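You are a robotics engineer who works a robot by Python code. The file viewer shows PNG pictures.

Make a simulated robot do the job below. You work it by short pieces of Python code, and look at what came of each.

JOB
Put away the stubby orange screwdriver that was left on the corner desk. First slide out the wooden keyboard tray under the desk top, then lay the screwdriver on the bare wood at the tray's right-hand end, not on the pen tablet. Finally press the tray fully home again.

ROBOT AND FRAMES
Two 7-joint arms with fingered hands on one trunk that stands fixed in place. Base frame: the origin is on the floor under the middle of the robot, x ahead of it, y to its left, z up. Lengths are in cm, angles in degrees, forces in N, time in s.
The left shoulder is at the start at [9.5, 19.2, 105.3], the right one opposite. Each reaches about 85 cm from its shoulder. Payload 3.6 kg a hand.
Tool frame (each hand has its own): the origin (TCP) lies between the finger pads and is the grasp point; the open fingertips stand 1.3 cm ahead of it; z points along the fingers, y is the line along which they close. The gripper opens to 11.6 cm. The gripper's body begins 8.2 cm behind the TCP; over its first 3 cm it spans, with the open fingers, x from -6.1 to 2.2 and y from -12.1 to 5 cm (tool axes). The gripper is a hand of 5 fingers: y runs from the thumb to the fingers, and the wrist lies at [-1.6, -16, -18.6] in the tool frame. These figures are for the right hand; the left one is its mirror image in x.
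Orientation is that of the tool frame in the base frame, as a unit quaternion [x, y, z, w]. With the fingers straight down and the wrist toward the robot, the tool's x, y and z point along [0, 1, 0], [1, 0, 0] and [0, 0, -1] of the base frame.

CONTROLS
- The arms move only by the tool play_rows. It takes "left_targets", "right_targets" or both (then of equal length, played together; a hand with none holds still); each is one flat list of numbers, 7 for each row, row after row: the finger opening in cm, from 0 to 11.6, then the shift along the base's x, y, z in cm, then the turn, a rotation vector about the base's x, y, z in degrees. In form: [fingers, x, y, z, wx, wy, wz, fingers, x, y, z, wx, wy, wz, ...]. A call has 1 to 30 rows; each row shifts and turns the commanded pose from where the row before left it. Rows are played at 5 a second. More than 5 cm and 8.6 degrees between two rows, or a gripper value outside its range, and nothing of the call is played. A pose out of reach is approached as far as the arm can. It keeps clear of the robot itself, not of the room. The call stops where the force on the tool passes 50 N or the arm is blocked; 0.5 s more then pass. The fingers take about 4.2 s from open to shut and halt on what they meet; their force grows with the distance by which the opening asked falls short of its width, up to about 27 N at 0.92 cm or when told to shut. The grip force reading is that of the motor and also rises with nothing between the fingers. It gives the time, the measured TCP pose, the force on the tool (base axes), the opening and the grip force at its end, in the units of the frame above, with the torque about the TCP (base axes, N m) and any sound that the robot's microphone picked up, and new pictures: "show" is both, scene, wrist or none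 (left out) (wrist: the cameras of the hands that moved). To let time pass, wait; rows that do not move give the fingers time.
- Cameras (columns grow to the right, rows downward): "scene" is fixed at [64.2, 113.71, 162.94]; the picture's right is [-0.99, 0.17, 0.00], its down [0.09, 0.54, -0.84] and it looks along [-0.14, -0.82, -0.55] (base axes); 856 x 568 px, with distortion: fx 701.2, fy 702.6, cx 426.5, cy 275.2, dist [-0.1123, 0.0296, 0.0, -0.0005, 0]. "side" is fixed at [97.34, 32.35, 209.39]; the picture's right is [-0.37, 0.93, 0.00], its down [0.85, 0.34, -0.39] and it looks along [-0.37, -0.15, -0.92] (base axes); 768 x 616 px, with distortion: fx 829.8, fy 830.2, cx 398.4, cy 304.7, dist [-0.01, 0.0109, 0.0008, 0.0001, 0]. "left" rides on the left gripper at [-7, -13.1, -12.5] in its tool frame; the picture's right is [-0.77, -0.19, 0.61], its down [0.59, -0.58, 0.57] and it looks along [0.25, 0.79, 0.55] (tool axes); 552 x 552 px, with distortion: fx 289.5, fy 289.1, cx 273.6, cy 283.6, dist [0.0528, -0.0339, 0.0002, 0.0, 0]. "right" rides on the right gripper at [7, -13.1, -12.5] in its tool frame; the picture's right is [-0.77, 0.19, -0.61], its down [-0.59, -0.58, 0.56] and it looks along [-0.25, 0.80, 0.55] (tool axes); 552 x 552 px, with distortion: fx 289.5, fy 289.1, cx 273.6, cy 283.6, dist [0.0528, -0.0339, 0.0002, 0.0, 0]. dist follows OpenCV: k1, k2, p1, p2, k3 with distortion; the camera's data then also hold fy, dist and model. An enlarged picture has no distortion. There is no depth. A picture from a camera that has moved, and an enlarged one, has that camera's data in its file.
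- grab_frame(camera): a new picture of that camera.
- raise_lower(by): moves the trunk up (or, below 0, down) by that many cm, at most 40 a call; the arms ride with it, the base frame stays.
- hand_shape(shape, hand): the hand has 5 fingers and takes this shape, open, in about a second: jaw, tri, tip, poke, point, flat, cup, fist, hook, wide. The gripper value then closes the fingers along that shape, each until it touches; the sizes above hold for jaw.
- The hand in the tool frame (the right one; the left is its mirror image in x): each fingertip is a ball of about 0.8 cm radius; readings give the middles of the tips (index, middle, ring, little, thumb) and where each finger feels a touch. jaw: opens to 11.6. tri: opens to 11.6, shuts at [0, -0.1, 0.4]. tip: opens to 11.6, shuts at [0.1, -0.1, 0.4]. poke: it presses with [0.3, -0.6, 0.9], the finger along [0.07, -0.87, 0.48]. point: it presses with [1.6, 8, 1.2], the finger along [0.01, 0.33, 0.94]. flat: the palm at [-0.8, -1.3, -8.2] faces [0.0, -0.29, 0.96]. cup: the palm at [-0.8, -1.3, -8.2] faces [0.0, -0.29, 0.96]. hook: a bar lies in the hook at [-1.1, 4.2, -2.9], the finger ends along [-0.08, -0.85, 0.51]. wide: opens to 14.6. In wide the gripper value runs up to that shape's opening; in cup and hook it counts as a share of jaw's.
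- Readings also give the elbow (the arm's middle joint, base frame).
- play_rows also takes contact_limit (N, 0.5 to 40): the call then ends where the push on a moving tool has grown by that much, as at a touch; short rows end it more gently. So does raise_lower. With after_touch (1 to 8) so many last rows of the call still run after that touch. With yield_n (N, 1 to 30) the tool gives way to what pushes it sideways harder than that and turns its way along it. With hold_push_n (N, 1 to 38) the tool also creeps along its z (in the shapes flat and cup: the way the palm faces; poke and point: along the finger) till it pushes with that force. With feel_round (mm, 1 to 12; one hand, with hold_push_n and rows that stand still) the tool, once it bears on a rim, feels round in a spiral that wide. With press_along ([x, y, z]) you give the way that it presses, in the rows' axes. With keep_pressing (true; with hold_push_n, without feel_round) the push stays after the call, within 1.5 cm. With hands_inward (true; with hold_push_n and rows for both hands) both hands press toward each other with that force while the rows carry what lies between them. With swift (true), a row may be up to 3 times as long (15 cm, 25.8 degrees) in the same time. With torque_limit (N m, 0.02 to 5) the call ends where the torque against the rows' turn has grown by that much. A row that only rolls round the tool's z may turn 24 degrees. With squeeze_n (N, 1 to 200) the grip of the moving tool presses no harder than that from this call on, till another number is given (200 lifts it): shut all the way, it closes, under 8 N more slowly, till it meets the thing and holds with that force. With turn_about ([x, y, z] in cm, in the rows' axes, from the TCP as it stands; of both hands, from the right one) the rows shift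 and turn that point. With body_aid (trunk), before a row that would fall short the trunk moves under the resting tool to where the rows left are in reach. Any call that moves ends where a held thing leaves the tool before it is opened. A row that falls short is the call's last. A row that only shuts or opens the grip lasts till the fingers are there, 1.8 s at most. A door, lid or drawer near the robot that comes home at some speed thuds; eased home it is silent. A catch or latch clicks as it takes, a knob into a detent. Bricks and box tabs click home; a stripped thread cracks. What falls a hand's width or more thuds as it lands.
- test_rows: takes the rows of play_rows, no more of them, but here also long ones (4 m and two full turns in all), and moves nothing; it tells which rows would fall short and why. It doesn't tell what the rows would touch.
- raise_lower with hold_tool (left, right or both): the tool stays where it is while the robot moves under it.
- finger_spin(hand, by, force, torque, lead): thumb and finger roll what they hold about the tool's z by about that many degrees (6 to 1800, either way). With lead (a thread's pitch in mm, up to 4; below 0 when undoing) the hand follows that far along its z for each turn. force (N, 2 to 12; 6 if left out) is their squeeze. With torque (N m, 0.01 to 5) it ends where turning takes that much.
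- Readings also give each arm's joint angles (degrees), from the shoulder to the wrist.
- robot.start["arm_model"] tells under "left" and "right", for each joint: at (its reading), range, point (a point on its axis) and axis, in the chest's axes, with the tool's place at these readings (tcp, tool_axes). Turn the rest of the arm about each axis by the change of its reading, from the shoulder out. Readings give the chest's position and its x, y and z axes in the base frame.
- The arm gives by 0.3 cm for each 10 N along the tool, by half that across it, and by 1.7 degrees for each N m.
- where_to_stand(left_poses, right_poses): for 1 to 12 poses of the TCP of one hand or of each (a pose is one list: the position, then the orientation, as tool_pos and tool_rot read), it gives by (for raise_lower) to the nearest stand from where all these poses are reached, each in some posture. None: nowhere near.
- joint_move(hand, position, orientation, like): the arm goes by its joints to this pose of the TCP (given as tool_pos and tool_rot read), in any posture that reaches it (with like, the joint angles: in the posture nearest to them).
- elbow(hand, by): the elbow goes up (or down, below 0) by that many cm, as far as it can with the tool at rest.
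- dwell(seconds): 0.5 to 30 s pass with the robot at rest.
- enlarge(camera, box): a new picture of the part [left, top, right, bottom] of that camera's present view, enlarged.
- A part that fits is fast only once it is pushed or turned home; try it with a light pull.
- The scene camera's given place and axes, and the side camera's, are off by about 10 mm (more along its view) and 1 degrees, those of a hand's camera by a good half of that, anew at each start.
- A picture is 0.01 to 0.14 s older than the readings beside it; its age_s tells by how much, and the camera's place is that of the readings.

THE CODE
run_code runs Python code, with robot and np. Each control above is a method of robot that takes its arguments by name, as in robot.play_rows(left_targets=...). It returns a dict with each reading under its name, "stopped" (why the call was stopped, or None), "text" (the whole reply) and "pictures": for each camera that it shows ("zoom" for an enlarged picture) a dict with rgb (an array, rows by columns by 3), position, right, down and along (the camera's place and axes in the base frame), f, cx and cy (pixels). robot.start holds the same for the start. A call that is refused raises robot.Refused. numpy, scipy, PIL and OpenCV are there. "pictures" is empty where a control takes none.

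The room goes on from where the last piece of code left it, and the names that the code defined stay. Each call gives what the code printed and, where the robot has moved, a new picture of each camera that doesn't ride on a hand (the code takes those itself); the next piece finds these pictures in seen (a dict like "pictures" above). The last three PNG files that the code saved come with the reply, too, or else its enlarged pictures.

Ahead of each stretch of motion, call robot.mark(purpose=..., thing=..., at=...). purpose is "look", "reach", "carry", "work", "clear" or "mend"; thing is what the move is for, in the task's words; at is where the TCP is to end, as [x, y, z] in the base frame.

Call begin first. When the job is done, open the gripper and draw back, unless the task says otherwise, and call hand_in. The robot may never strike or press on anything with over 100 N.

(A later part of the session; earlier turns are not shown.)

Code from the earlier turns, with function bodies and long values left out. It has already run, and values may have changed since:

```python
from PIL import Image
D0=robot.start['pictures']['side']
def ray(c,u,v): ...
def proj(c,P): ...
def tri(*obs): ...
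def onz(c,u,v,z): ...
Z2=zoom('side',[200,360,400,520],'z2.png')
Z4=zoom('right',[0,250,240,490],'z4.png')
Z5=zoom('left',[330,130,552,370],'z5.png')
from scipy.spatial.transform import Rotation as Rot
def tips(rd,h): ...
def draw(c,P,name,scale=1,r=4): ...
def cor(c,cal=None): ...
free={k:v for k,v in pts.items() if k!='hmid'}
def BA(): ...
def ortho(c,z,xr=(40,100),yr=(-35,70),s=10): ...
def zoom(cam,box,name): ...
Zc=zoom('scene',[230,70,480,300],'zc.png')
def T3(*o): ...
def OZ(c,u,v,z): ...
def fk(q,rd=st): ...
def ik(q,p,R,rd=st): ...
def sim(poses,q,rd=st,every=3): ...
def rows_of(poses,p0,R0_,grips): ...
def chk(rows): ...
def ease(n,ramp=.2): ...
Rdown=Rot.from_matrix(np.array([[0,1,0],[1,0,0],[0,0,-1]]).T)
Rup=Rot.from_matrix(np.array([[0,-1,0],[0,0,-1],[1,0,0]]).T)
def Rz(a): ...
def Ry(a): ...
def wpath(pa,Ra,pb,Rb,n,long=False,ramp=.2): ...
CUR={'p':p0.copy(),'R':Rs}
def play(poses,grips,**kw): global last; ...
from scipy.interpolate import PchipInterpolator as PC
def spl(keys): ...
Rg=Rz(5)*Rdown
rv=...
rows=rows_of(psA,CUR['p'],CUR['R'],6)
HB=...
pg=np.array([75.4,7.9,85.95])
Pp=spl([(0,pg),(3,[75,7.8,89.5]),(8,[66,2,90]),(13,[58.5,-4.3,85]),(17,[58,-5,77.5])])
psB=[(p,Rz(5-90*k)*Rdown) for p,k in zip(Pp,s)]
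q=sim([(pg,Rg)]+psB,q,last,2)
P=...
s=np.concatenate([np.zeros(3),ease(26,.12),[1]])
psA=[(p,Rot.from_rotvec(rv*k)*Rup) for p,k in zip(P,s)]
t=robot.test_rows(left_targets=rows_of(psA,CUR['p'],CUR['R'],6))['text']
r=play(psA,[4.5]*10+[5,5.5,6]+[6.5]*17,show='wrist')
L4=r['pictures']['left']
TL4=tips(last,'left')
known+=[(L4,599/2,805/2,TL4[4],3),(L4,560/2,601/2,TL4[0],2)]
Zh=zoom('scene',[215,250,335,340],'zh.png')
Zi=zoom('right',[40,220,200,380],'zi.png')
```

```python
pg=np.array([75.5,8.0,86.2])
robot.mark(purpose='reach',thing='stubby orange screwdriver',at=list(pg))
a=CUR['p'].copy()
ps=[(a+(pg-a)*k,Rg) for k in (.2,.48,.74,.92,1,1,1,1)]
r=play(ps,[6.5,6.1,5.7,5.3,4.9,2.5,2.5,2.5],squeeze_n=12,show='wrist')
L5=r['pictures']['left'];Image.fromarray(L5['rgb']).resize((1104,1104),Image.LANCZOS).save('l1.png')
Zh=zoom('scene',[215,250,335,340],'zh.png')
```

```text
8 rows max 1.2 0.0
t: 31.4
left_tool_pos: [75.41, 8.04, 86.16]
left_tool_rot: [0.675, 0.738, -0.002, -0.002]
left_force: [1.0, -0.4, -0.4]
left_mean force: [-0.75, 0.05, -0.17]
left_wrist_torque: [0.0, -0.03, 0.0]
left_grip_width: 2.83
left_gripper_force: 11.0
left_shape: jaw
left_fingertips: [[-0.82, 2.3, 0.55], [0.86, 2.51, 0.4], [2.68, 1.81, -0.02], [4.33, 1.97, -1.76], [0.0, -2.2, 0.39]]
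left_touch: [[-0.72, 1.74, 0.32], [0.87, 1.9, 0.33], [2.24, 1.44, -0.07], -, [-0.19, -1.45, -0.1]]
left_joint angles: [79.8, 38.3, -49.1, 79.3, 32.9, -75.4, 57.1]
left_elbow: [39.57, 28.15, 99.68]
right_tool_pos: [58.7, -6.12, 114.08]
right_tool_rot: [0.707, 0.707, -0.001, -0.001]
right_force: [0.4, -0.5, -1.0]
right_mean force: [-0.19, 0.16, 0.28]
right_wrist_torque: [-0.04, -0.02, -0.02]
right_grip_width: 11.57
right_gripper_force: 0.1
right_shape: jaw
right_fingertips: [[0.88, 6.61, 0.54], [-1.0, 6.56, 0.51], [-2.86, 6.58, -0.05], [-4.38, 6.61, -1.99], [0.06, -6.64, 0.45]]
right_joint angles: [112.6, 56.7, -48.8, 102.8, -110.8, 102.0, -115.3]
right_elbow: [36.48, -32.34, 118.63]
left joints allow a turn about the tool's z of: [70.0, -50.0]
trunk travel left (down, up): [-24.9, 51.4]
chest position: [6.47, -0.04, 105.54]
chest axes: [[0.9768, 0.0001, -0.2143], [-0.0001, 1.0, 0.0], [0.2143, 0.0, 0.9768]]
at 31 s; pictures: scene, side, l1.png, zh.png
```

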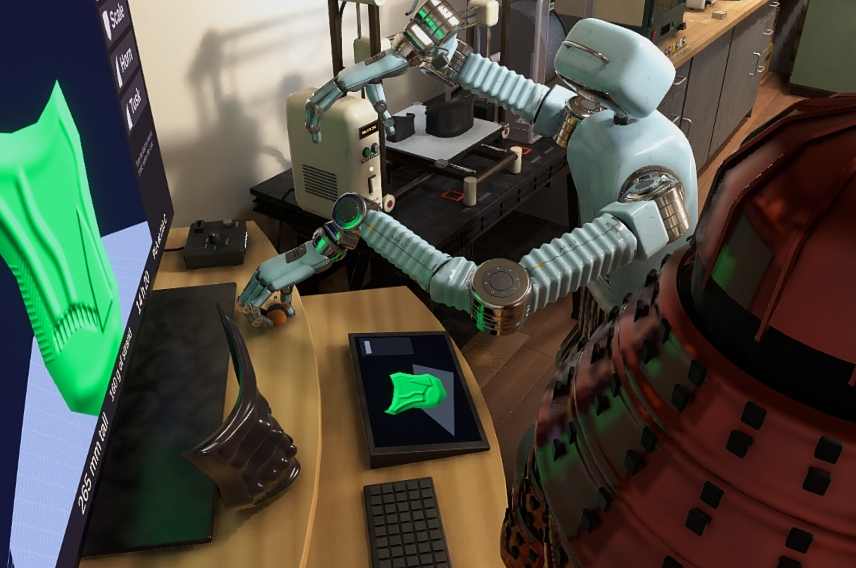

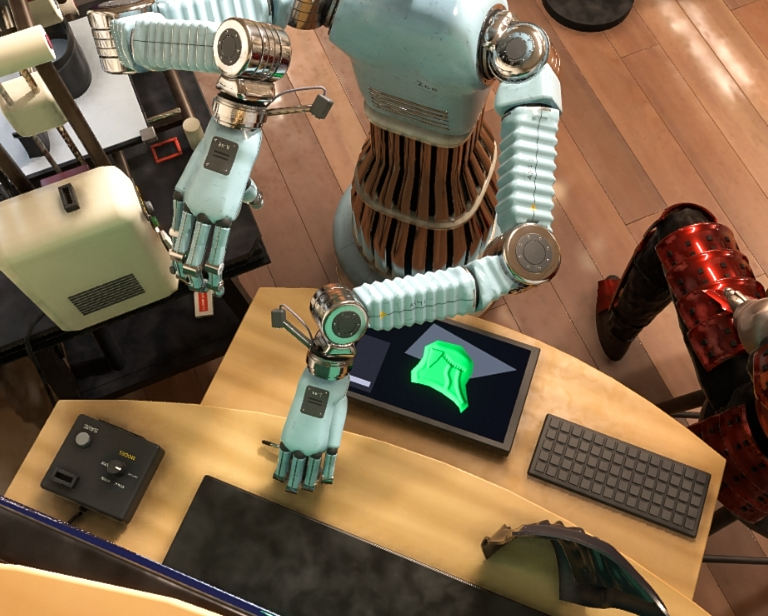

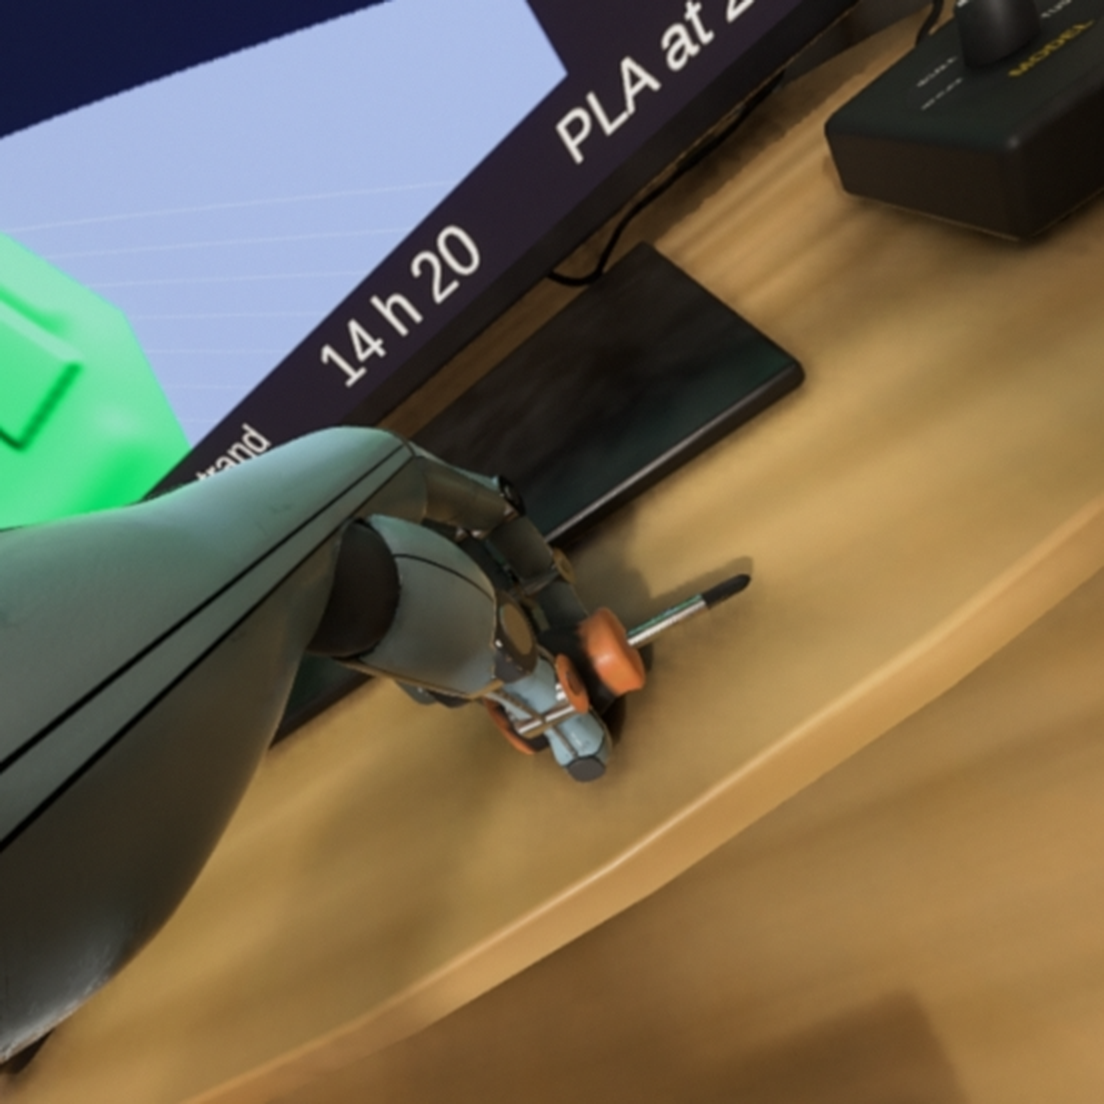

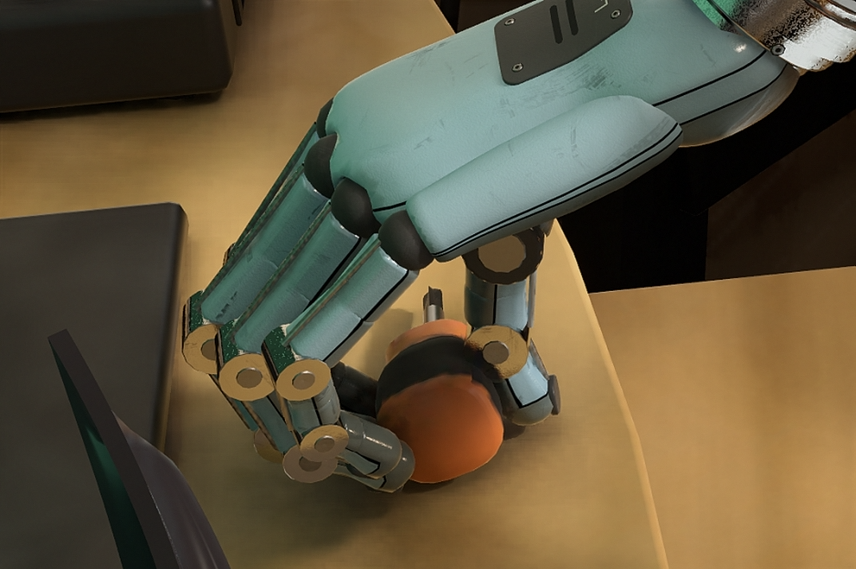

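```python
Pp=spl([(0,pg),(1,[75.5,8,86.9]),(3,[75,7.8,89.3]),(8,[66.5,2,89.8]),(12,[59.8,-4.0,86.5]),(16,[58.5,-5.5,79.3]),(18,[58.5,-5.5,77.4])])
s=np.concatenate([[0,0],ease(14,.15),[1,1]])
psB=[(p,Rz(5-90*k)*Rdown) for p,k in zip(Pp,s)]
t=robot.test_rows(left_targets=rows_of(psB,CUR['p'],CUR['R'],2.5))['text'];print(t)
assert t.startswith('every row')
robot.mark(purpose='carry',thing='stubby orange screwdriver',at=[58.5,-5.5,76.2])
r=play(psB,2.5,show='wrist')
L6=r['pictures']['left'];Image.fromarray(L6['rgb']).resize((1104,1104),Image.LANCZOS).save('l1.png')
```

```text
every row is in reach
left fingertips at the last pose, as now bent (base frame): [[57.8, -7.9, 77.0], [59.6, -7.9, 77.1], [61.3, -7.1, 77.5], [62.9, -7.1, 79.2], [58.3, -3.3, 77.1]]
18 rows max 2.82 7.56
t: 35.6
left_tool_pos: [58.42, -5.52, 77.38]
left_tool_rot: [0.999, 0.045, 0.0, -0.003]
left_force: [-0.2, -0.4, 0.4]
left_wrist_torque: [-0.01, 0.0, 0.04]
left_grip_width: 2.89
left_gripper_force: 11.7
left_shape: jaw
left_fingertips: [[-0.82, 2.3, 0.55], [0.86, 2.51, 0.4], [2.82, 1.8, 0.01], [4.33, 1.97, -1.76], [0.0, -2.2, 0.39]]
left_touch: [[-0.72, 1.91, 0.34], [0.92, 1.8, 0.31], [2.14, 1.5, 0.02], -, [-0.07, -1.43, -0.16]]
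left_joint angles: [68.1, 36.5, -46.1, 79.2, 94.2, -61.0, -44.4]
left_elbow: [37.36, 29.68, 93.64]
right_tool_pos: [58.68, -6.13, 114.12]
right_tool_rot: [0.707, 0.707, -0.001, -0.001]
right_force: [0.4, 1.0, 0.0]
right_wrist_torque: [0.02, -0.01, 0.0]
right_grip_width: 11.57
right_gripper_force: 0.0
right_shape: jaw
right_fingertips: [[0.88, 6.61, 0.54], [-1.0, 6.56, 0.51], [-2.86, 6.58, -0.05], [-4.38, 6.61, -1.99], [0.06, -6.64, 0.45]]
right_joint angles: [112.6, 56.7, -48.8, 102.8, -110.8, 102.0, -115.3]
right_elbow: [36.48, -32.34, 118.63]
left joints allow a turn about the tool's z of: [30.0, -110.0]
trunk travel left (down, up): [-24.9, 51.4]
chest position: [6.46, -0.05, 105.56]
chest axes: [[0.9768, 0.0, -0.2142], [0.0, 1.0, 0.0], [0.2142, 0.0, 0.9768]]
at 36 s; pictures: scene, side, l1.png
```

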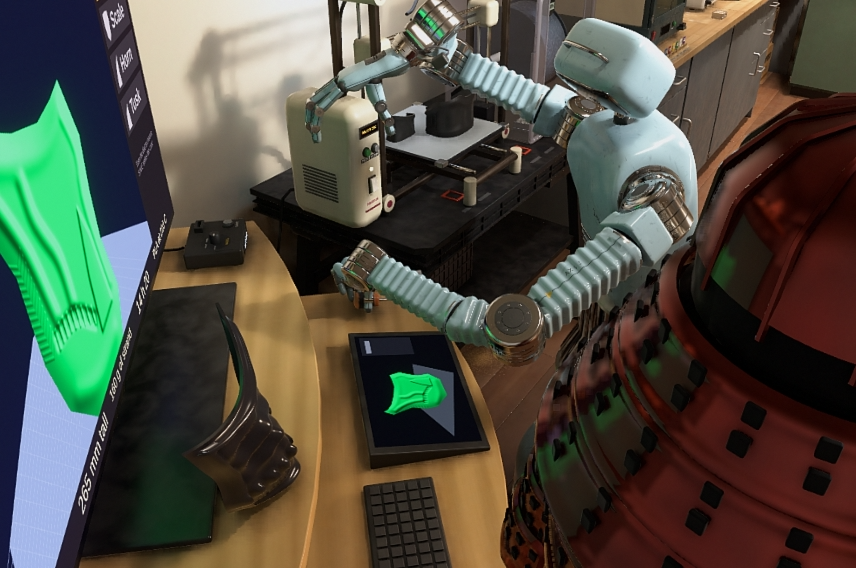

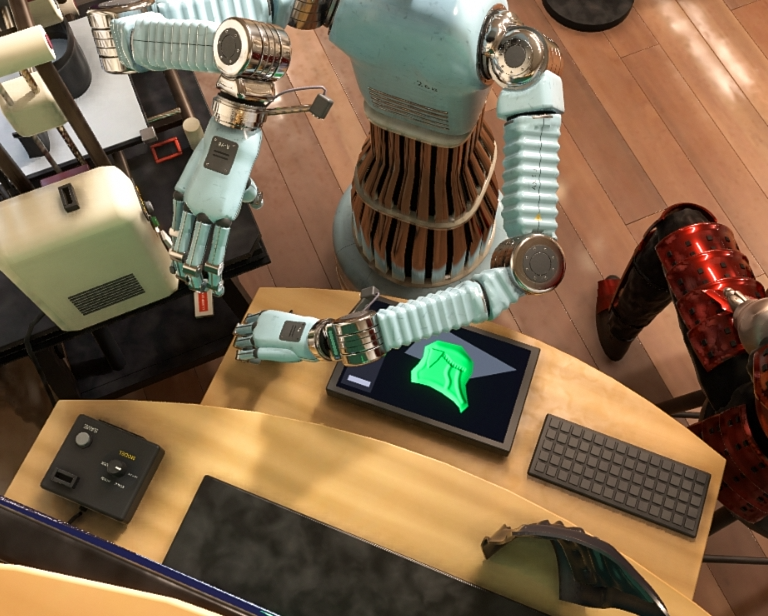

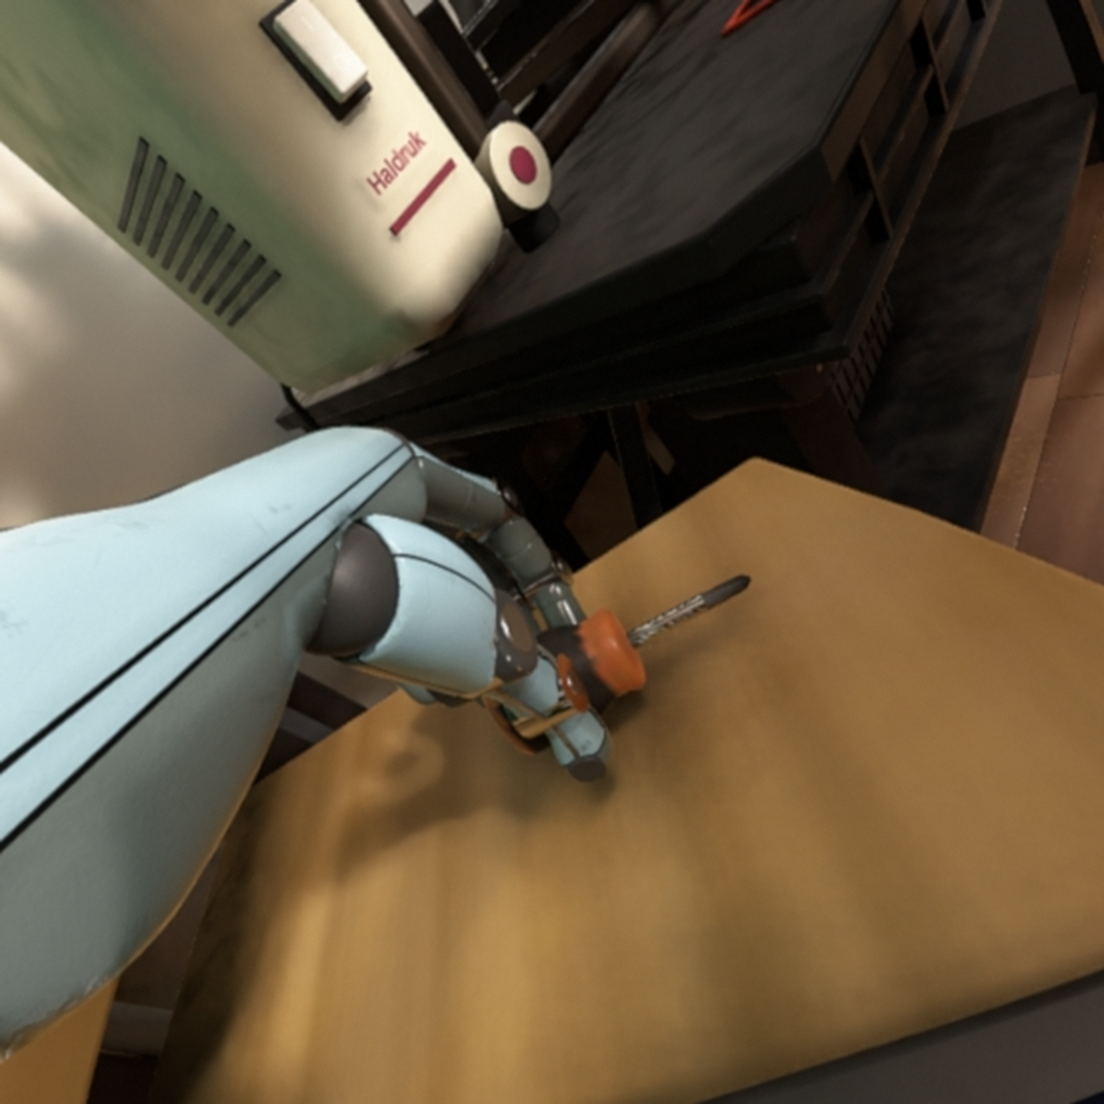

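```python
Rp=CUR['R']
ps=[(np.array([58.5,-5.5,z]),Rp) for z in (77.0,76.7,76.5,76.35,76.2,76.05,75.9,75.75,75.6)]
r=play(ps,2.5,contact_limit=2.5,show='wrist')
L7=r['pictures']['left'];Image.fromarray(L7['rgb']).resize((1104,1104),Image.LANCZOS).save('l1.png')
```

```text
9 rows max 0.4 0.0
t: 38.2
left_tool_pos: [58.4, -5.46, 75.87]
left_tool_rot: [0.999, 0.045, -0.001, -0.003]
left_force: [0.0, -0.1, -0.8]
left_wrist_torque: [0.05, 0.01, -0.03]
left_grip_width: 2.88
left_gripper_force: 11.4
left_shape: jaw
left_fingertips: [[-0.74, 2.32, 0.43], [0.86, 2.51, 0.4], [2.82, 1.8, 0.01], [4.33, 1.97, -1.76], [0.0, -2.2, 0.39]]
left_touch: [[-0.68, 1.75, 0.23], [0.94, 1.97, 0.3], [2.23, 1.49, -0.07], -, [-0.04, -1.36, -0.33]]
left_joint angles: [66.8, 35.7, -46.4, 78.3, 93.7, -60.2, -45.8]
left_elbow: [36.65, 29.48, 92.76]
right_tool_pos: [58.68, -6.14, 114.11]
right_tool_rot: [0.707, 0.707, -0.001, -0.001]
right_force: [0.3, 0.9, -0.1]
right_wrist_torque: [-0.03, 0.03, -0.01]
right_grip_width: 11.57
right_gripper_force: 0.0
right_shape: jaw
right_fingertips: [[0.88, 6.61, 0.54], [-1.0, 6.56, 0.51], [-2.86, 6.58, -0.05], [-4.38, 6.61, -1.99], [0.06, -6.64, 0.45]]
right_joint angles: [112.6, 56.7, -48.8, 102.8, -110.8, 102.0, -115.3]
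right_elbow: [36.48, -32.34, 118.63]
left joints allow a turn about the tool's z of: [30.0, -130.0]
trunk travel left (down, up): [-24.9, 51.3]
chest position: [6.46, -0.04, 105.55]
chest axes: [[0.9768, 0.0, -0.2142], [0.0, 1.0, 0.0], [0.2142, 0.0, 0.9768]]
stopped in row 9 (left hand): the force on the tool changed by as much as was asked; the commanded pose now lies on the row's line, as far along as the tool got
at 38 s; pictures: scene, side, l1.png
```

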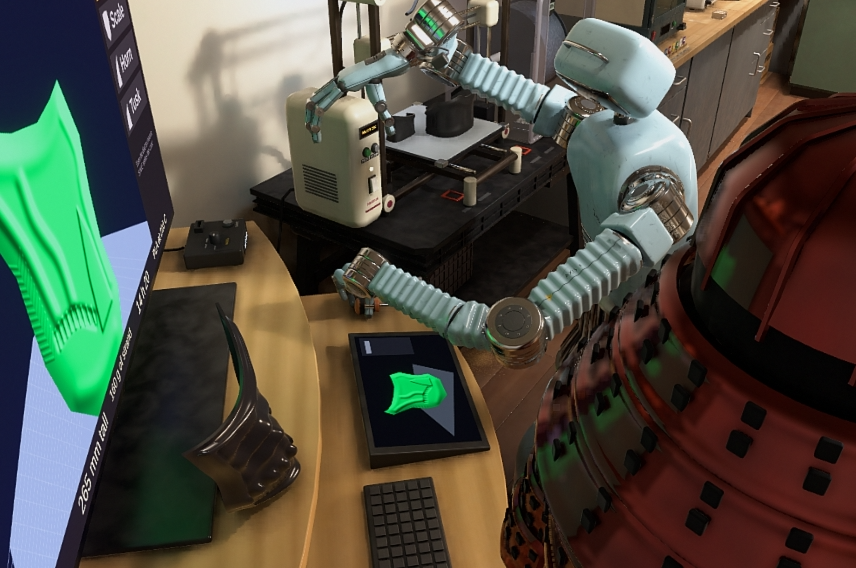

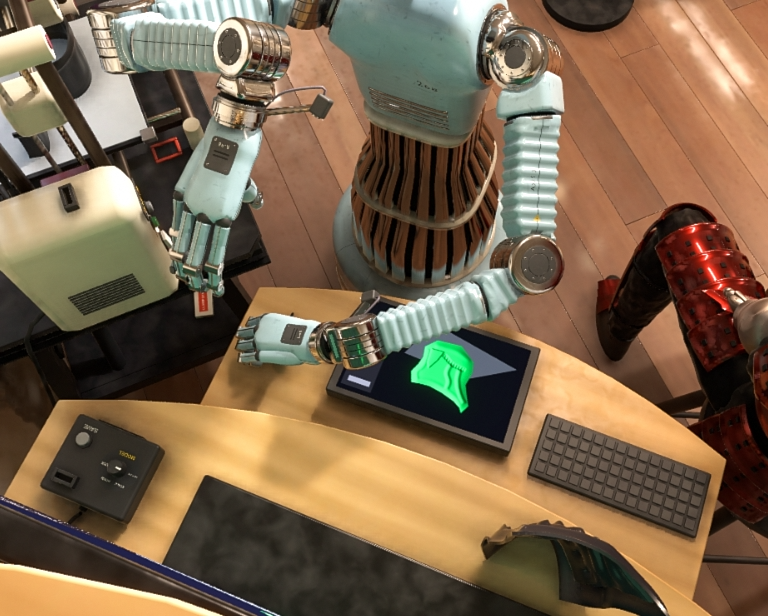

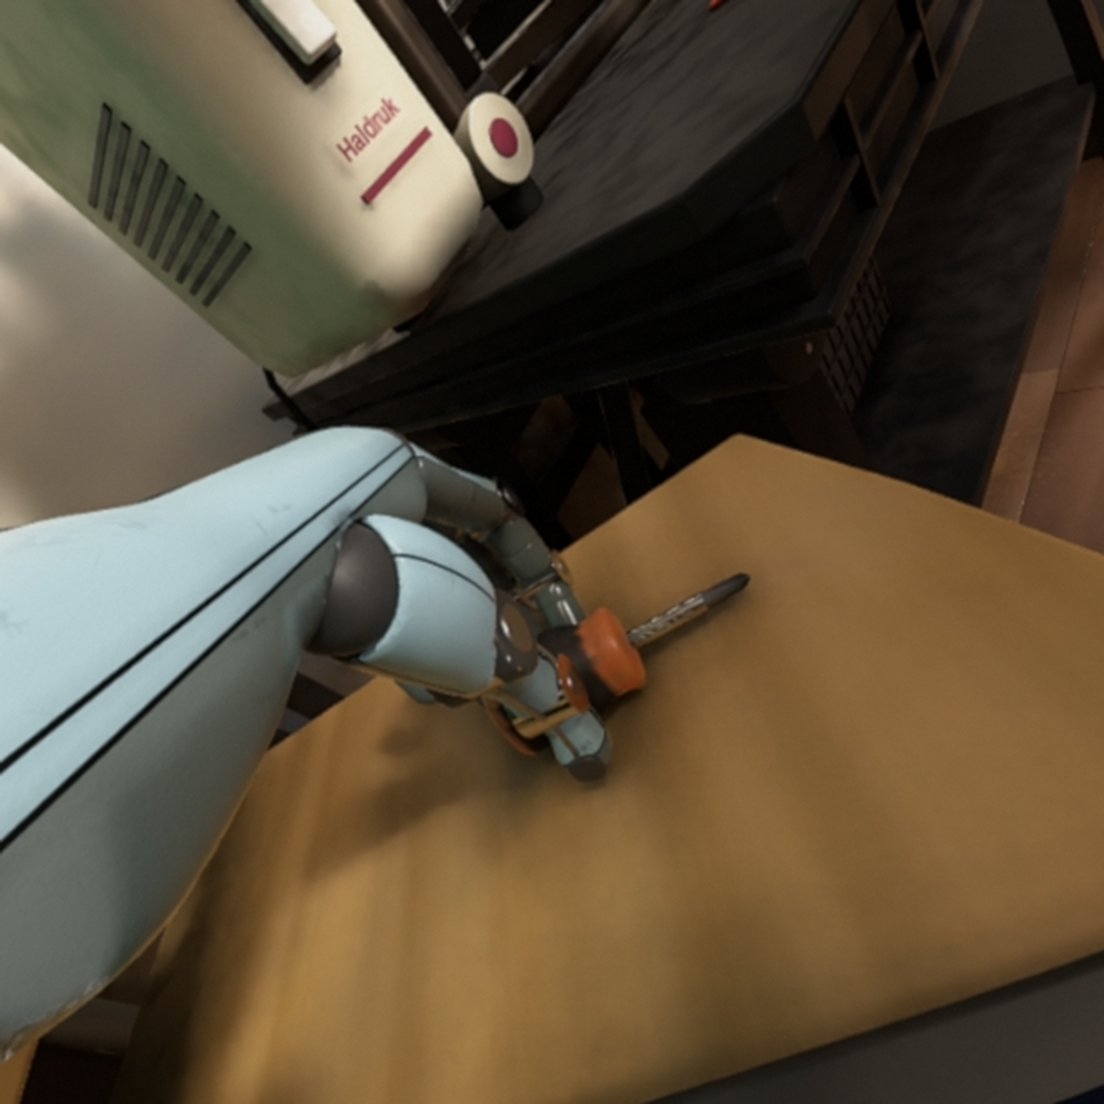

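```python
CUR['p']=np.array([58.5,-5.5,75.88]);CUR['R']=Rp
robot.mark(purpose='clear',thing='stubby orange screwdriver',at=list(CUR['p']))
r=play([(CUR['p'].copy(),Rp)]*4,[3.2,3.6,4.1,5.2],show='wrist')
L8=r['pictures']['left'];Image.fromarray(L8['rgb']).resize((1104,1104),Image.LANCZOS).save('l1.png')
```

```text
4 rows max 0.0 0.0
t: 39.8
left_tool_pos: [58.39, -5.34, 75.71]
left_tool_rot: [0.999, 0.045, 0.0, -0.003]
left_force: [-0.3, 0.1, -0.1]
left_mean force: [0.1, 0.06, 0.0]
left_wrist_torque: [0.0, 0.03, -0.02]
left_grip_width: 5.17
left_gripper_force: 0.1
left_shape: jaw
left_fingertips: [[-0.93, 3.2, 0.48], [0.89, 3.45, 0.45], [2.78, 3.35, -0.05], [4.27, 3.73, -1.73], [0.01, -3.32, 0.53]]
left_joint angles: [66.7, 35.8, -46.4, 78.5, 93.6, -60.1, -45.8]
left_elbow: [36.85, 29.56, 92.92]
right_tool_pos: [58.68, -6.14, 114.12]
right_tool_rot: [0.707, 0.707, -0.001, -0.001]
right_force: [1.3, -0.3, 0.0]
right_mean force: [0.01, 0.15, 0.03]
right_wrist_torque: [-0.02, -0.01, -0.01]
right_grip_width: 11.57
right_gripper_force: 0.0
right_shape: jaw
right_fingertips: [[0.88, 6.61, 0.54], [-1.0, 6.56, 0.51], [-2.86, 6.58, -0.05], [-4.38, 6.61, -1.99], [0.06, -6.64, 0.45]]
right_joint angles: [112.6, 56.7, -48.8, 102.8, -110.8, 102.0, -115.3]
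right_elbow: [36.48, -32.34, 118.63]
left joints allow a turn about the tool's z of: [30.0, -130.0]
trunk travel left (down, up): [-24.9, 51.3]
chest position: [6.46, -0.05, 105.56]
chest axes: [[0.9768, -0.0001, -0.2142], [0.0001, 1.0, 0.0], [0.2142, 0.0, 0.9768]]
at 40 s; pictures: scene, side, l1.png
```

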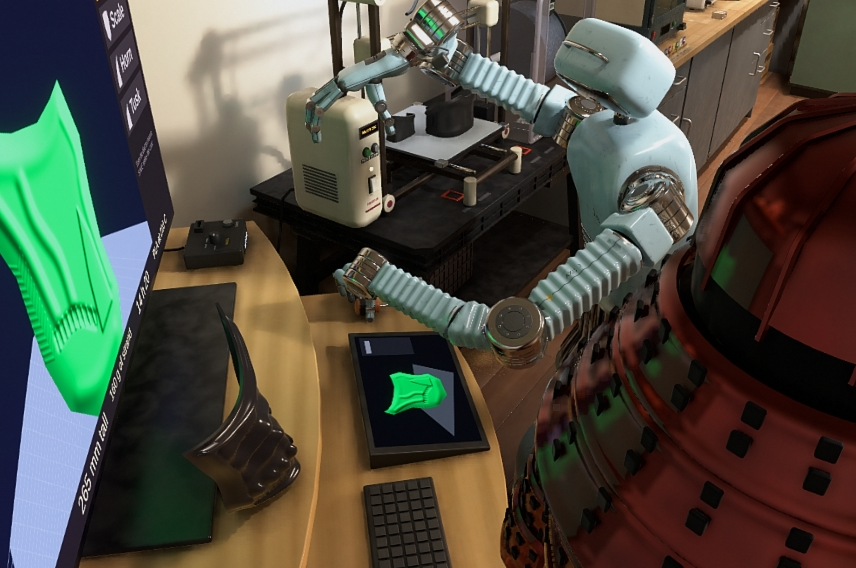

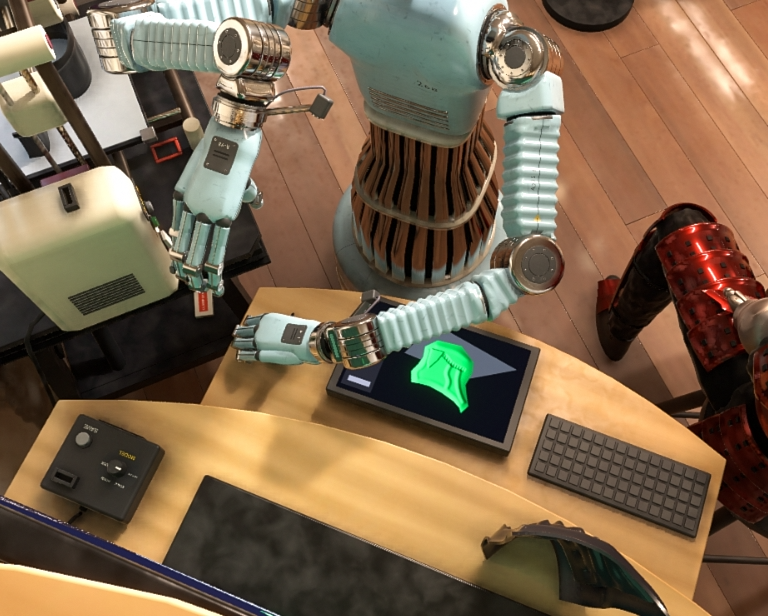

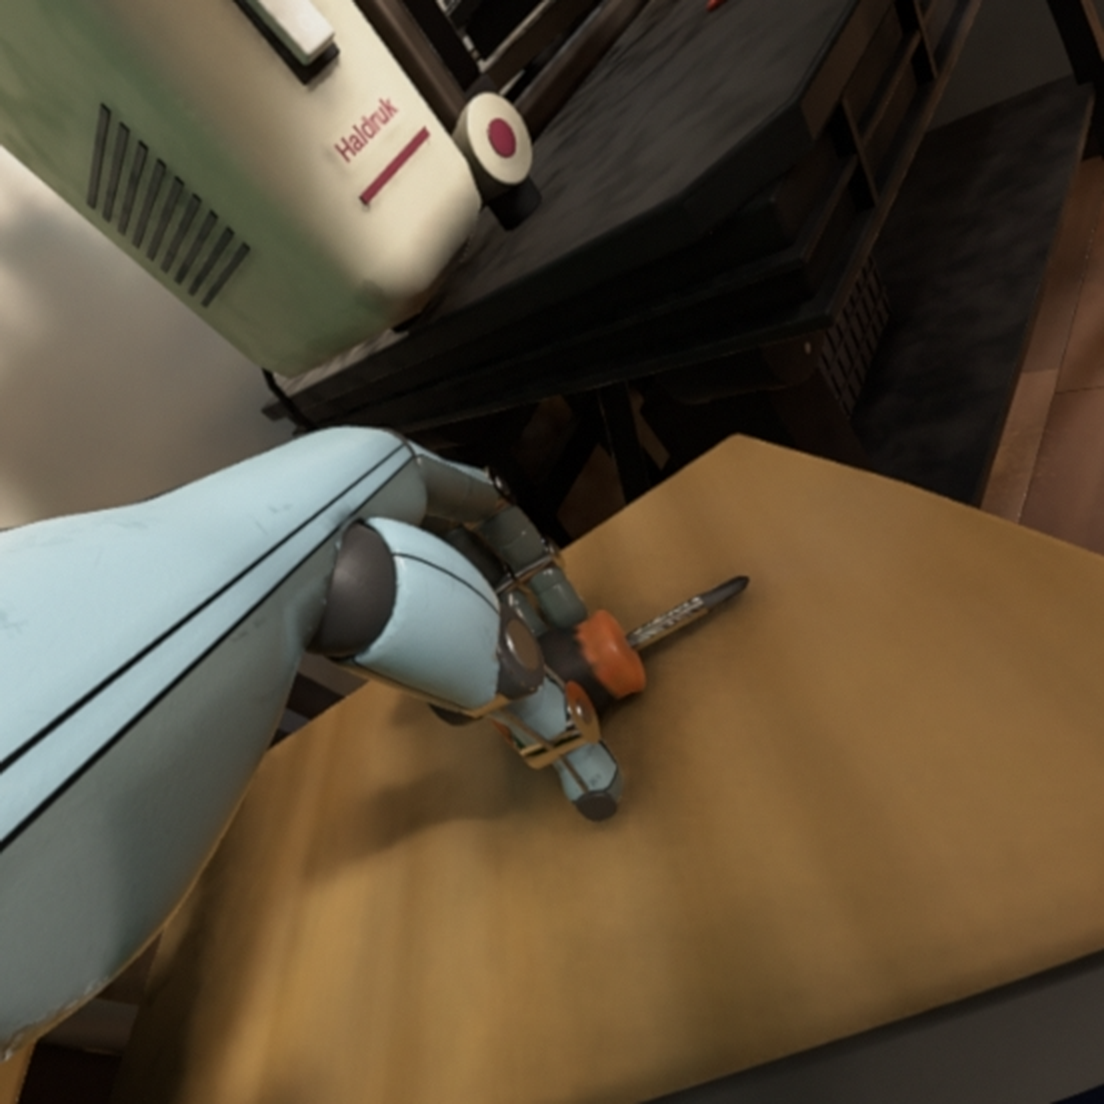

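```python
a=CUR['p'].copy()
Pc=spl([(0,a),(1,[58.5,-5.5,77]),(3,[58,-5,81.5]),(6,[53,4,83]),(10,[43,19.5,82.5]),(14,[33.8,34.5,80.5]),(17,[30.7,40.6,77.3]),(21,[30.6,41,70.8])])
s=np.concatenate([[0,0,0],ease(14,.2),[1]*4])
psC=[(p,Rz(-85+77*k)*Rdown) for p,k in zip(Pc,s)]
Rq=psC[-1][1]
psD=[(np.array([x,41,70.8]),Rq) for x in (35,40,45,50,54,57)]
rows=rows_of(psC+psD,CUR['p'],CUR['R'],11.6);chk(rows)
q=sim(psC+psD,last['left_joint angles'],last,1)
print(robot.test_rows(left_targets=rows)['text'])
```

```text
27 rows max 5.0 6.87
0 [58.5 -5.5 77. ] q [ 68.  36. -46.  79.  94. -61. -45.] elb [37. 30. 93.] wr [59. 11. 96.] e 0.0
1 [58.4 -5.4 79.4] q [ 69.  38. -45.  81.  95. -62. -43.] elb [37. 30. 94.] wr [59. 11. 98.] e 0.0
2 [58.  -5.  81.5] q [ 70.  39. -44.  83.  96. -64. -40.] elb [37. 31. 95.] wr [ 58.  11. 100.] e 0.0
3 [57.  -3.2 82.3] q [ 68.  43. -43.  89.  96. -63. -38.] elb [36. 33. 95.] wr [ 57.  13. 101.] e 0.0
4 [55.1  0.3 82.8] q [ 64.  50. -41.  98.  95. -62. -32.] elb [34. 37. 96.] wr [ 54.  16. 101.] e 0.0
5 [53.  4. 83.] q [ 58.  58. -38. 108.  93. -58. -25.] elb [31. 41. 96.] wr [ 50.  20. 102.] e 0.0
6 [50.8  7.6 83. ] q [ 50.  67. -34. 117.  90. -54. -17.] elb [27. 44. 97.] wr [ 46.  23. 102.] e 0.0
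7 [48.2 11.5 82.9] q [ 41.  76. -28. 125.  88. -47. -10.] elb [22. 47. 99.] wr [ 42.  26. 101.] e 0.0
8 [45.5 15.6 82.7] q [ 27.  89. -22. 132.  88. -37.  -5.] elb [ 17.  50. 104.] wr [ 37.  29. 101.] e 0.0
9 [43.  19.5 82.5] q [ 20. 110. -28. 137.  90. -14.  -0.] elb [ 14.  49. 115.] wr [ 33.  32. 101.] e 0.01
10 [40.5 23.5 82.2] q [ 18. 126. -40. 140.  96.   5.  -4.] elb [ 12.  45. 122.] wr [ 29.  35. 101.] e 0.01
11 [37.9 27.6 81.7] q [ 18. 134. -52. 142.  92.  17.  -0.] elb [ 11.  43. 125.] wr [ 25.  38. 100.] e 0.0
12 [35.6 31.4 81.2] q [ 17. 138. -62. 142.  91.  26.  -0.] elb [ 11.  42. 126.] wr [ 22.  40. 100.] e 0.0
13 [33.8 34.5 80.5] q [ 16. 139. -69. 142.  94.  32.  -2.] elb [ 11.  42. 127.] wr [19. 41. 99.] e 0.0
14 [32.4 37.2 79.6] q [ 15. 139. -74. 141.  96.  36.  -4.] elb [ 11.  42. 127.] wr [17. 42. 98.] e 0.0
15 [31.2 39.5 78.5] q [ 13. 137. -78. 139.  96.  39.  -4.] elb [ 11.  43. 126.] wr [16. 44. 97.] e 0.0
16 [30.7 40.6 77.3] q [ 13. 134. -79. 137.  97.  41.  -5.] elb [ 11.  44. 125.] wr [15. 44. 96.] e 0.0
17 [30.7 40.8 75.9] q [ 12. 131. -79. 135.  98.  41.  -7.] elb [ 11.  45. 123.] wr [15. 45. 95.] e 0.0
18 [30.6 40.9 74.4] q [ 12. 128. -79. 134. 100.  41. -10.] elb [ 11.  46. 122.] wr [15. 45. 93.] e 0.0
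19 [30.6 41.  72.7] q [ 12. 124. -79. 132. 101.  41. -13.] elb [ 11.  47. 120.] wr [15. 45. 91.] e 0.0
20 [30.6 41.  70.8] q [ 12. 120. -80. 130. 103.  41. -16.] elb [ 11.  48. 118.] wr [15. 45. 89.] e 0.0
21 [35.  41.  70.8] q [ 16. 118. -74. 128. 109.  33. -18.] elb [ 11.  48. 117.] wr [19. 45. 89.] e 0.0
22 [40.  41.  70.8] q [ 20. 114. -69. 123. 119.  24. -24.] elb [ 12.  49. 115.] wr [24. 45. 89.] e 0.0
23 [45.  41.  70.8] q [ 27. 109. -66. 117. 135.  16. -38.] elb [ 13.  49. 113.] wr [29. 45. 89.] e 0.01
24 [50.  41.  70.8] q [ 44. 103. -76. 111. 156.  11. -59.] elb [ 15.  49. 111.] wr [34. 45. 89.] e 0.02
25 [54.  41.  70.8] q [ 64.  98. -94. 104. 164.   9. -64.] elb [ 18.  49. 110.] wr [38. 45. 89.] e 0.02
26 [57.  41.  70.8] q [  74.   94. -103.   98.  164.    7.  -62.] elb [ 21.  48. 110.] wr [41. 45. 89.] e 0.01
every row is in reach
left fingertips at the last pose, as now bent (base frame): [[60.1, 39.7, 70.3], [60.4, 41.4, 70.4], [60.7, 43.3, 70.8], [61.2, 44.8, 72.5], [53.6, 41.5, 70.3]]
at 40 s; pictures: scene, side
```

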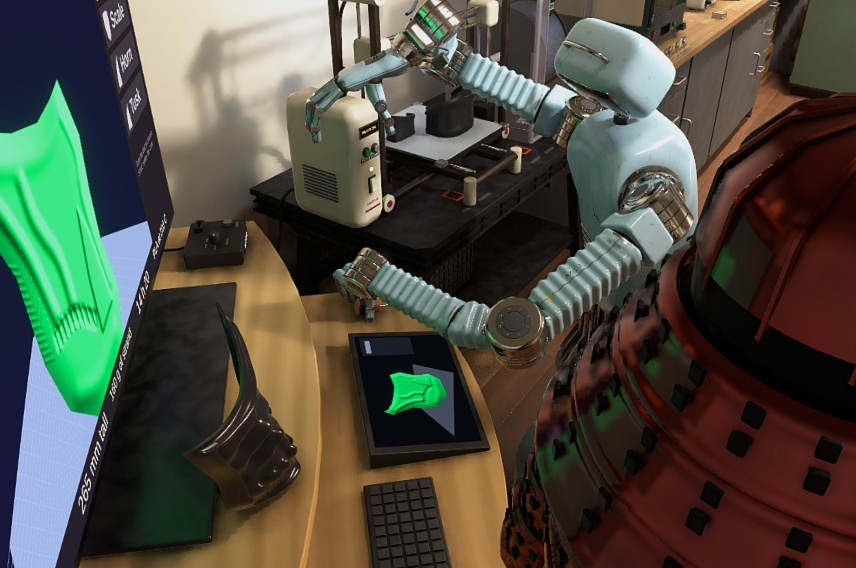

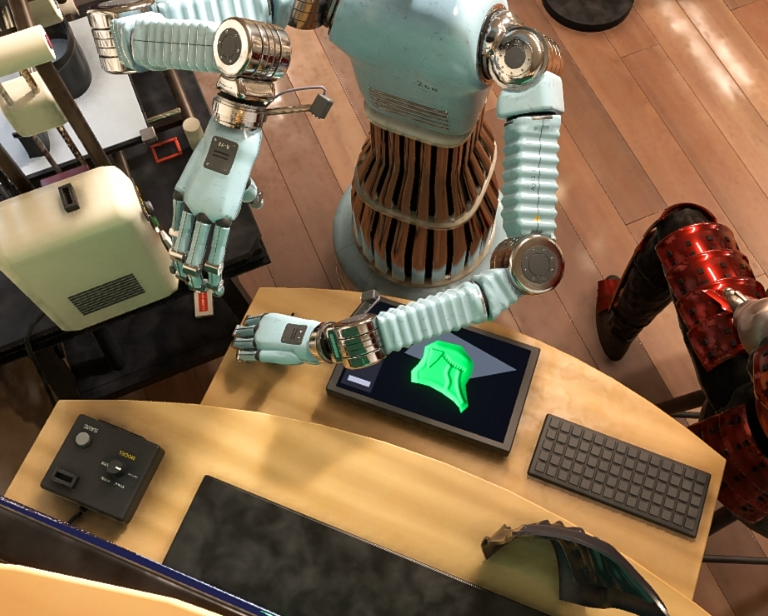

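```python
def simq(poses,q,rd):
    Q=[np.array(q,float)];E=[];er=0
    for p,R in poses:
        q,e=ik(q,p,R,rd);Q.append(q);E.append(fk(q,rd)[2][3]);er=max(er,e)
    return np.array(Q),np.array(E),er
def variant(ny,yawf,pitch,yy=41,xx=30.6,zz=70.8):
    Pc=spl([(0,a),(1,[58.5,-5.5,77]),(3,[58,-5,81.5]),(6,[55,5,82.5]),(10,[47,22,81.5]),(14,[36.5,yy-4,80]),(17,[xx+.2,yy-.3,77.3]),(21,[xx,yy,zz])])
    s=np.concatenate([[0,0,0],ease(ny,.12),[1]*(18-ny)])
    ps=[(p,Rz(-85+(yawf+85)*k)*Ry(-pitch*k)*Rdown) for p,k in zip(Pc,s)]
    pd=[(np.array([x,yy,zz]),ps[-1][1]) for x in np.linspace(xx+2,xx+26,12)]
    return ps,pd
for args in [(11,-8,0),(12,0,0),(12,-8,15),(13,-8,30),(14,-8,45,41,33,68),(12,-20,30)]:
    ps,pd=variant(*args);Q,E,er=simq(ps+pd,last['left_joint angles'],last)
    print(args,'travel',np.abs(np.diff(Q,axis=0)).sum().round(),'maxstep',np.abs(np.diff(Q,axis=0)).max().round(),'err',round(er,2))
    for i in (9,14,20,26,32): print('   ',Q[i+1].round(),E[i].round())
```

```text
(11, -8, 0) travel 805.0 maxstep 23.0 err 0.01
    [  6.  92.  -6. 132.  70. -33.  18.] [ 13.  50. 106.]
    [-49.  57.  44. 137.  71. -39.   2.] [-10.  44. 100.]
    [-48.  49.  31. 128.  75. -30. -18.] [-13.  42.  97.]
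    [-20.  57.  20. 117.  62. -41.  -2.] [-1. 46. 91.]
    [ 10.  59.   4.  97.  60. -46.  -2.] [12. 46. 89.]
(12, 0, 0) travel 780.0 maxstep 23.0 err 0.01
    [  6.  92.  -5. 132.  69. -33.  18.] [ 13.  50. 105.]
    [-46.  53.  43. 142.  58. -45.  17.] [-11.  44.  98.]
    [-48.  46.  30. 132.  57. -32.   1.] [-14.  40.  96.]
    [-19.  53.  20. 121.  48. -46.  12.] [-1. 45. 89.]
    [  9.  55.   6. 101.  47. -51.  11.] [12. 45. 87.]
(12, -8, 15) travel 809.0 maxstep 23.0 err 0.01
    [ -5.  85.   3. 130.  80. -25.  -3.] [  9.  50. 102.]
    [-53.  49.  37. 135.  84. -19. -22.] [-14.  41.  99.]
    [-44.  32.  32. 122. 102. -29. -58.] [-15.  35.  91.]
    [-23.  43.  23. 115.  74. -29. -26.] [-5. 41. 87.]
    [  3.  46.  14.  98.  64. -35. -19.] [ 8. 42. 84.]
(13, -8, 30) travel 736.0 maxstep 19.0 err 0.0
    [ -8.  75.   7. 126.  98. -26. -30.] [ 7. 50. 97.]
    [-41.  27.  38. 128. 114. -31. -65.] [-15.  33.  89.]
    [-35.  15.  38. 113. 120. -44. -87.] [-14.  28.  84.]
    [-21.  28.  27. 109. 106. -29. -70.] [-6. 35. 82.]
    [ -0.  38.  15.  94.  95. -21. -57.] [ 6. 39. 81.]
(14, -8, 45, 41, 33, 68) travel 670.0 maxstep 18.0 err 0.0
    [ -7.  64.  10. 122. 109. -33. -48.] [ 5. 47. 92.]
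    [-31.  20.  40. 118. 128. -46. -85.] [-12.  30.  84.]
    [ -22.    7.   42.   96.  132.  -58. -108.] [-8. 25. 79.]
    [  -8.   14.   36.   90.  124.  -46. -104.] [ 0. 28. 76.]
    [  11.   20.   31.   74.  120.  -40. -104.] [11. 31. 76.]
(12, -20, 30) travel 681.0 maxstep 18.0 err 0.0
    [ -6.  70.   8. 123. 105. -31. -40.] [ 7. 49. 95.]
    [-36.  30.  41. 121. 123. -45. -74.] [-13.  35.  88.]
    [-32.  23.  39. 105. 125. -56. -91.] [-12.  32.  85.]
    [-16.  33.  30.  99. 117. -45. -81.] [-3. 37. 82.]
    [  5.  39.  20.  83. 111. -40. -76.] [ 9. 40. 81.]
at 40 s; pictures: none, as the robot has not moved
```

```python
Pc=spl([(0,a),(1,[58.5,-5.5,77]),(3,[58.3,-5,81.3]),(6,[57,3.5,82.5]),(10,[53,16.5,82]),(14,[46.5,28,81]),(18,[38.5,36,79.8]),(22,[31.8,40.5,78]),(24,[30.8,41,75.3]),(27,[30.8,41,70.8])])
s=np.concatenate([[0,0,0],ease(12,.15),[1]*12])
psC=[(p,Rz(-85+78*k)*Rdown) for p,k in zip(Pc,s)]
Rq=psC[-1][1]
psD=[(np.array([x,41,70.8]),Rq) for x in np.linspace(33,57,9)]
Q,E,er=simq(psC+psD,last['left_joint angles'],last)
print(np.abs(np.diff(Q,axis=0)).max(),er)
for i in range(0,len(E),2): print(i,(psC+psD)[i][0].round(1),Q[i+1].round(),E[i].round())
rows=rows_of(psC+psD[-1:],CUR['p'],CUR['R'],11.6);chk(rows[:-7])
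print(robot.test_rows(left_targets=rows)['text'])
```

```text
12.784824179659688 0.003219000255313657
0 [58.5 -5.5 77. ] [ 68.  36. -46.  79.  94. -61. -45.] [37. 30. 93.]
2 [58.3 -5.  81.3] [ 70.  39. -44.  82.  96. -64. -41.] [38. 30. 95.]
4 [57.6  0.1 82.3] [ 65.  48. -42.  94.  93. -60. -31.] [35. 36. 96.]
6 [56.3  6.7 82.5] [ 56.  61. -37. 108.  84. -54. -13.] [30. 42. 96.]
8 [54.2 13.3 82.2] [ 44.  72. -31. 119.  74. -49.   6.] [24. 46. 98.]
10 [51.6 19.6 81.8] [ 28.  82. -20. 129.  61. -46.  26.] [ 18.  49. 101.]
12 [48.3 25.4 81.3] [  3.  84.   0. 136.  49. -49.  43.] [ 11.  50. 101.]
14 [44.6 30.3 80.7] [-18.  77.  19. 139.  46. -51.  43.] [  5.  50. 100.]
16 [40.4 34.4 80.1] [-35.  70.  34. 139.  53. -44.  29.] [ -2.  48. 100.]
18 [36.6 37.4 79.5] [-47.  64.  41. 138.  62. -37.  16.] [ -7.  47. 102.]
20 [32.9 39.9 78.6] [-57.  60.  44. 136.  72. -30.   2.] [-11.  45. 104.]
22 [31.1 40.8 76.8] [-60.  58.  42. 134.  76. -26.  -6.] [-12.  44. 104.]
24 [30.8 41.  73.9] [-57.  57.  35. 131.  73. -23.  -8.] [-12.  44. 103.]
26 [30.8 41.  70.8] [-52.  56.  28. 128.  70. -22.  -9.] [-12.  44. 101.]
28 [36.  41.  70.8] [-40.  59.  25. 125.  63. -29.  -1.] [-8. 45. 97.]
30 [42.  41.  70.8] [-26.  62.  19. 119.  60. -35.   5.] [-2. 47. 94.]
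32 [48.  41.  70.8] [-12.  64.  12. 112.  59. -38.   7.] [ 4. 48. 93.]
34 [54.  41.  70.8] [  3.  64.   4. 102.  59. -41.   5.] [10. 47. 91.]
27 rows max 3.52 7.63
every row is in reach
left fingertips at the last pose, as now bent (base frame): [[60.1, 39.7, 70.3], [60.4, 41.5, 70.4], [60.6, 43.4, 70.8], [61.1, 44.8, 72.5], [53.6, 41.4, 70.3]]
at 40 s; pictures: scene, side
```

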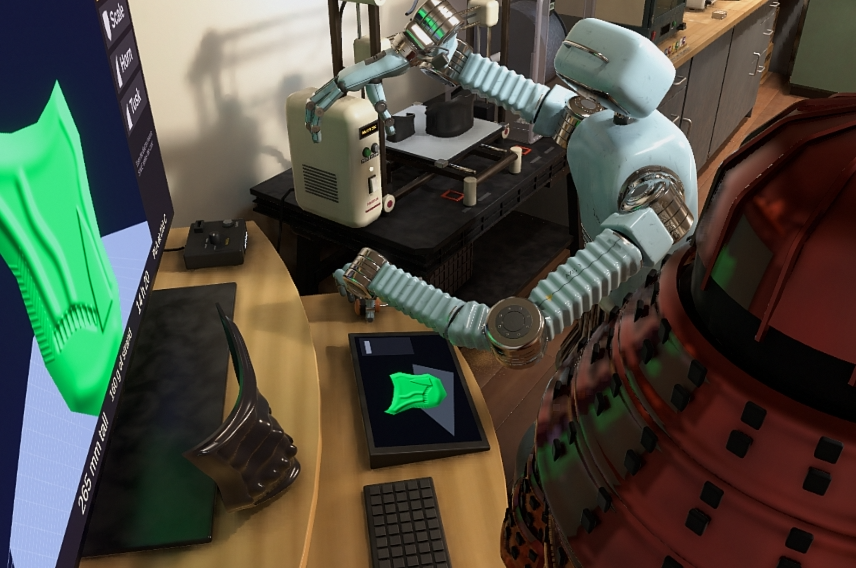

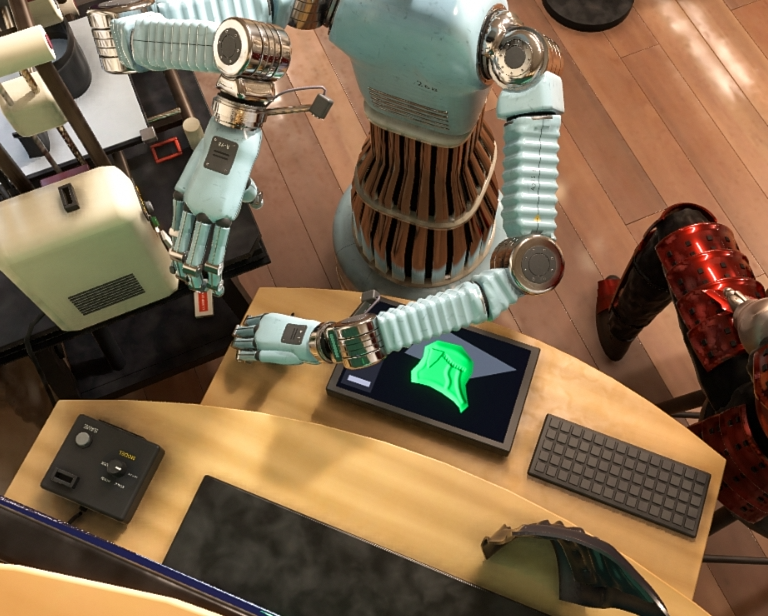

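```python
robot.mark(purpose='reach',thing='wooden keyboard tray',at=[30.8,41,70.8])
r=play(psC,list(np.minimum(11.6,5.2+0.45*np.arange(1,28))),show='wrist')
L9=r['pictures']['left'];Image.fromarray(L9['rgb']).resize((1104,1104),Image.LANCZOS).save('l1.png')
Zj=zoom('side',[190,270,390,430],'zj.png');Zk=zoom('side',[520,270,650,390],'zk.png')
```

```text
27 rows max 3.52 7.63
t: 45.7
left_tool_pos: [30.62, 40.89, 70.53]
left_tool_rot: [0.748, 0.664, -0.002, 0.0]
left_force: [0.6, 0.4, 0.1]
left_wrist_torque: [-0.03, 0.02, 0.01]
left_grip_width: 11.45
left_gripper_force: 0.0
left_shape: jaw
left_fingertips: [[-0.89, 6.59, 0.45], [0.97, 6.63, 0.49], [2.82, 6.7, -0.11], [4.36, 6.56, -1.91], [0.0, -6.66, 0.43]]
left_joint angles: [-49.4, 51.3, 29.7, 128.3, 71.2, -27.5, -13.1]
left_elbow: [-12.59, 42.4, 97.95]
right_tool_pos: [58.49, -6.2, 114.11]
right_tool_rot: [0.707, 0.707, 0.0, 0.0]
right_force: [-0.6, -0.2, 0.5]
right_wrist_torque: [-0.01, -0.01, 0.03]
right_grip_width: 11.57
right_gripper_force: 0.1
right_shape: jaw
right_fingertips: [[0.88, 6.61, 0.54], [-1.0, 6.56, 0.51], [-2.86, 6.58, -0.05], [-4.38, 6.61, -1.99], [0.06, -6.64, 0.45]]
right_joint angles: [113.0, 56.7, -48.7, 102.6, -110.7, 102.2, -115.4]
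right_elbow: [36.62, -32.58, 118.46]
left joints allow a turn about the tool's z of: [0.0, -30.0]
trunk travel left (down, up): [-24.9, 51.3]
chest position: [6.45, -0.01, 105.43]
chest axes: [[0.9764, -0.0001, -0.216], [0.0, 1.0, -0.0002], [0.216, 0.0002, 0.9764]]
at 46 s; pictures: scene, side, l1.png, zj.png, zk.png
```

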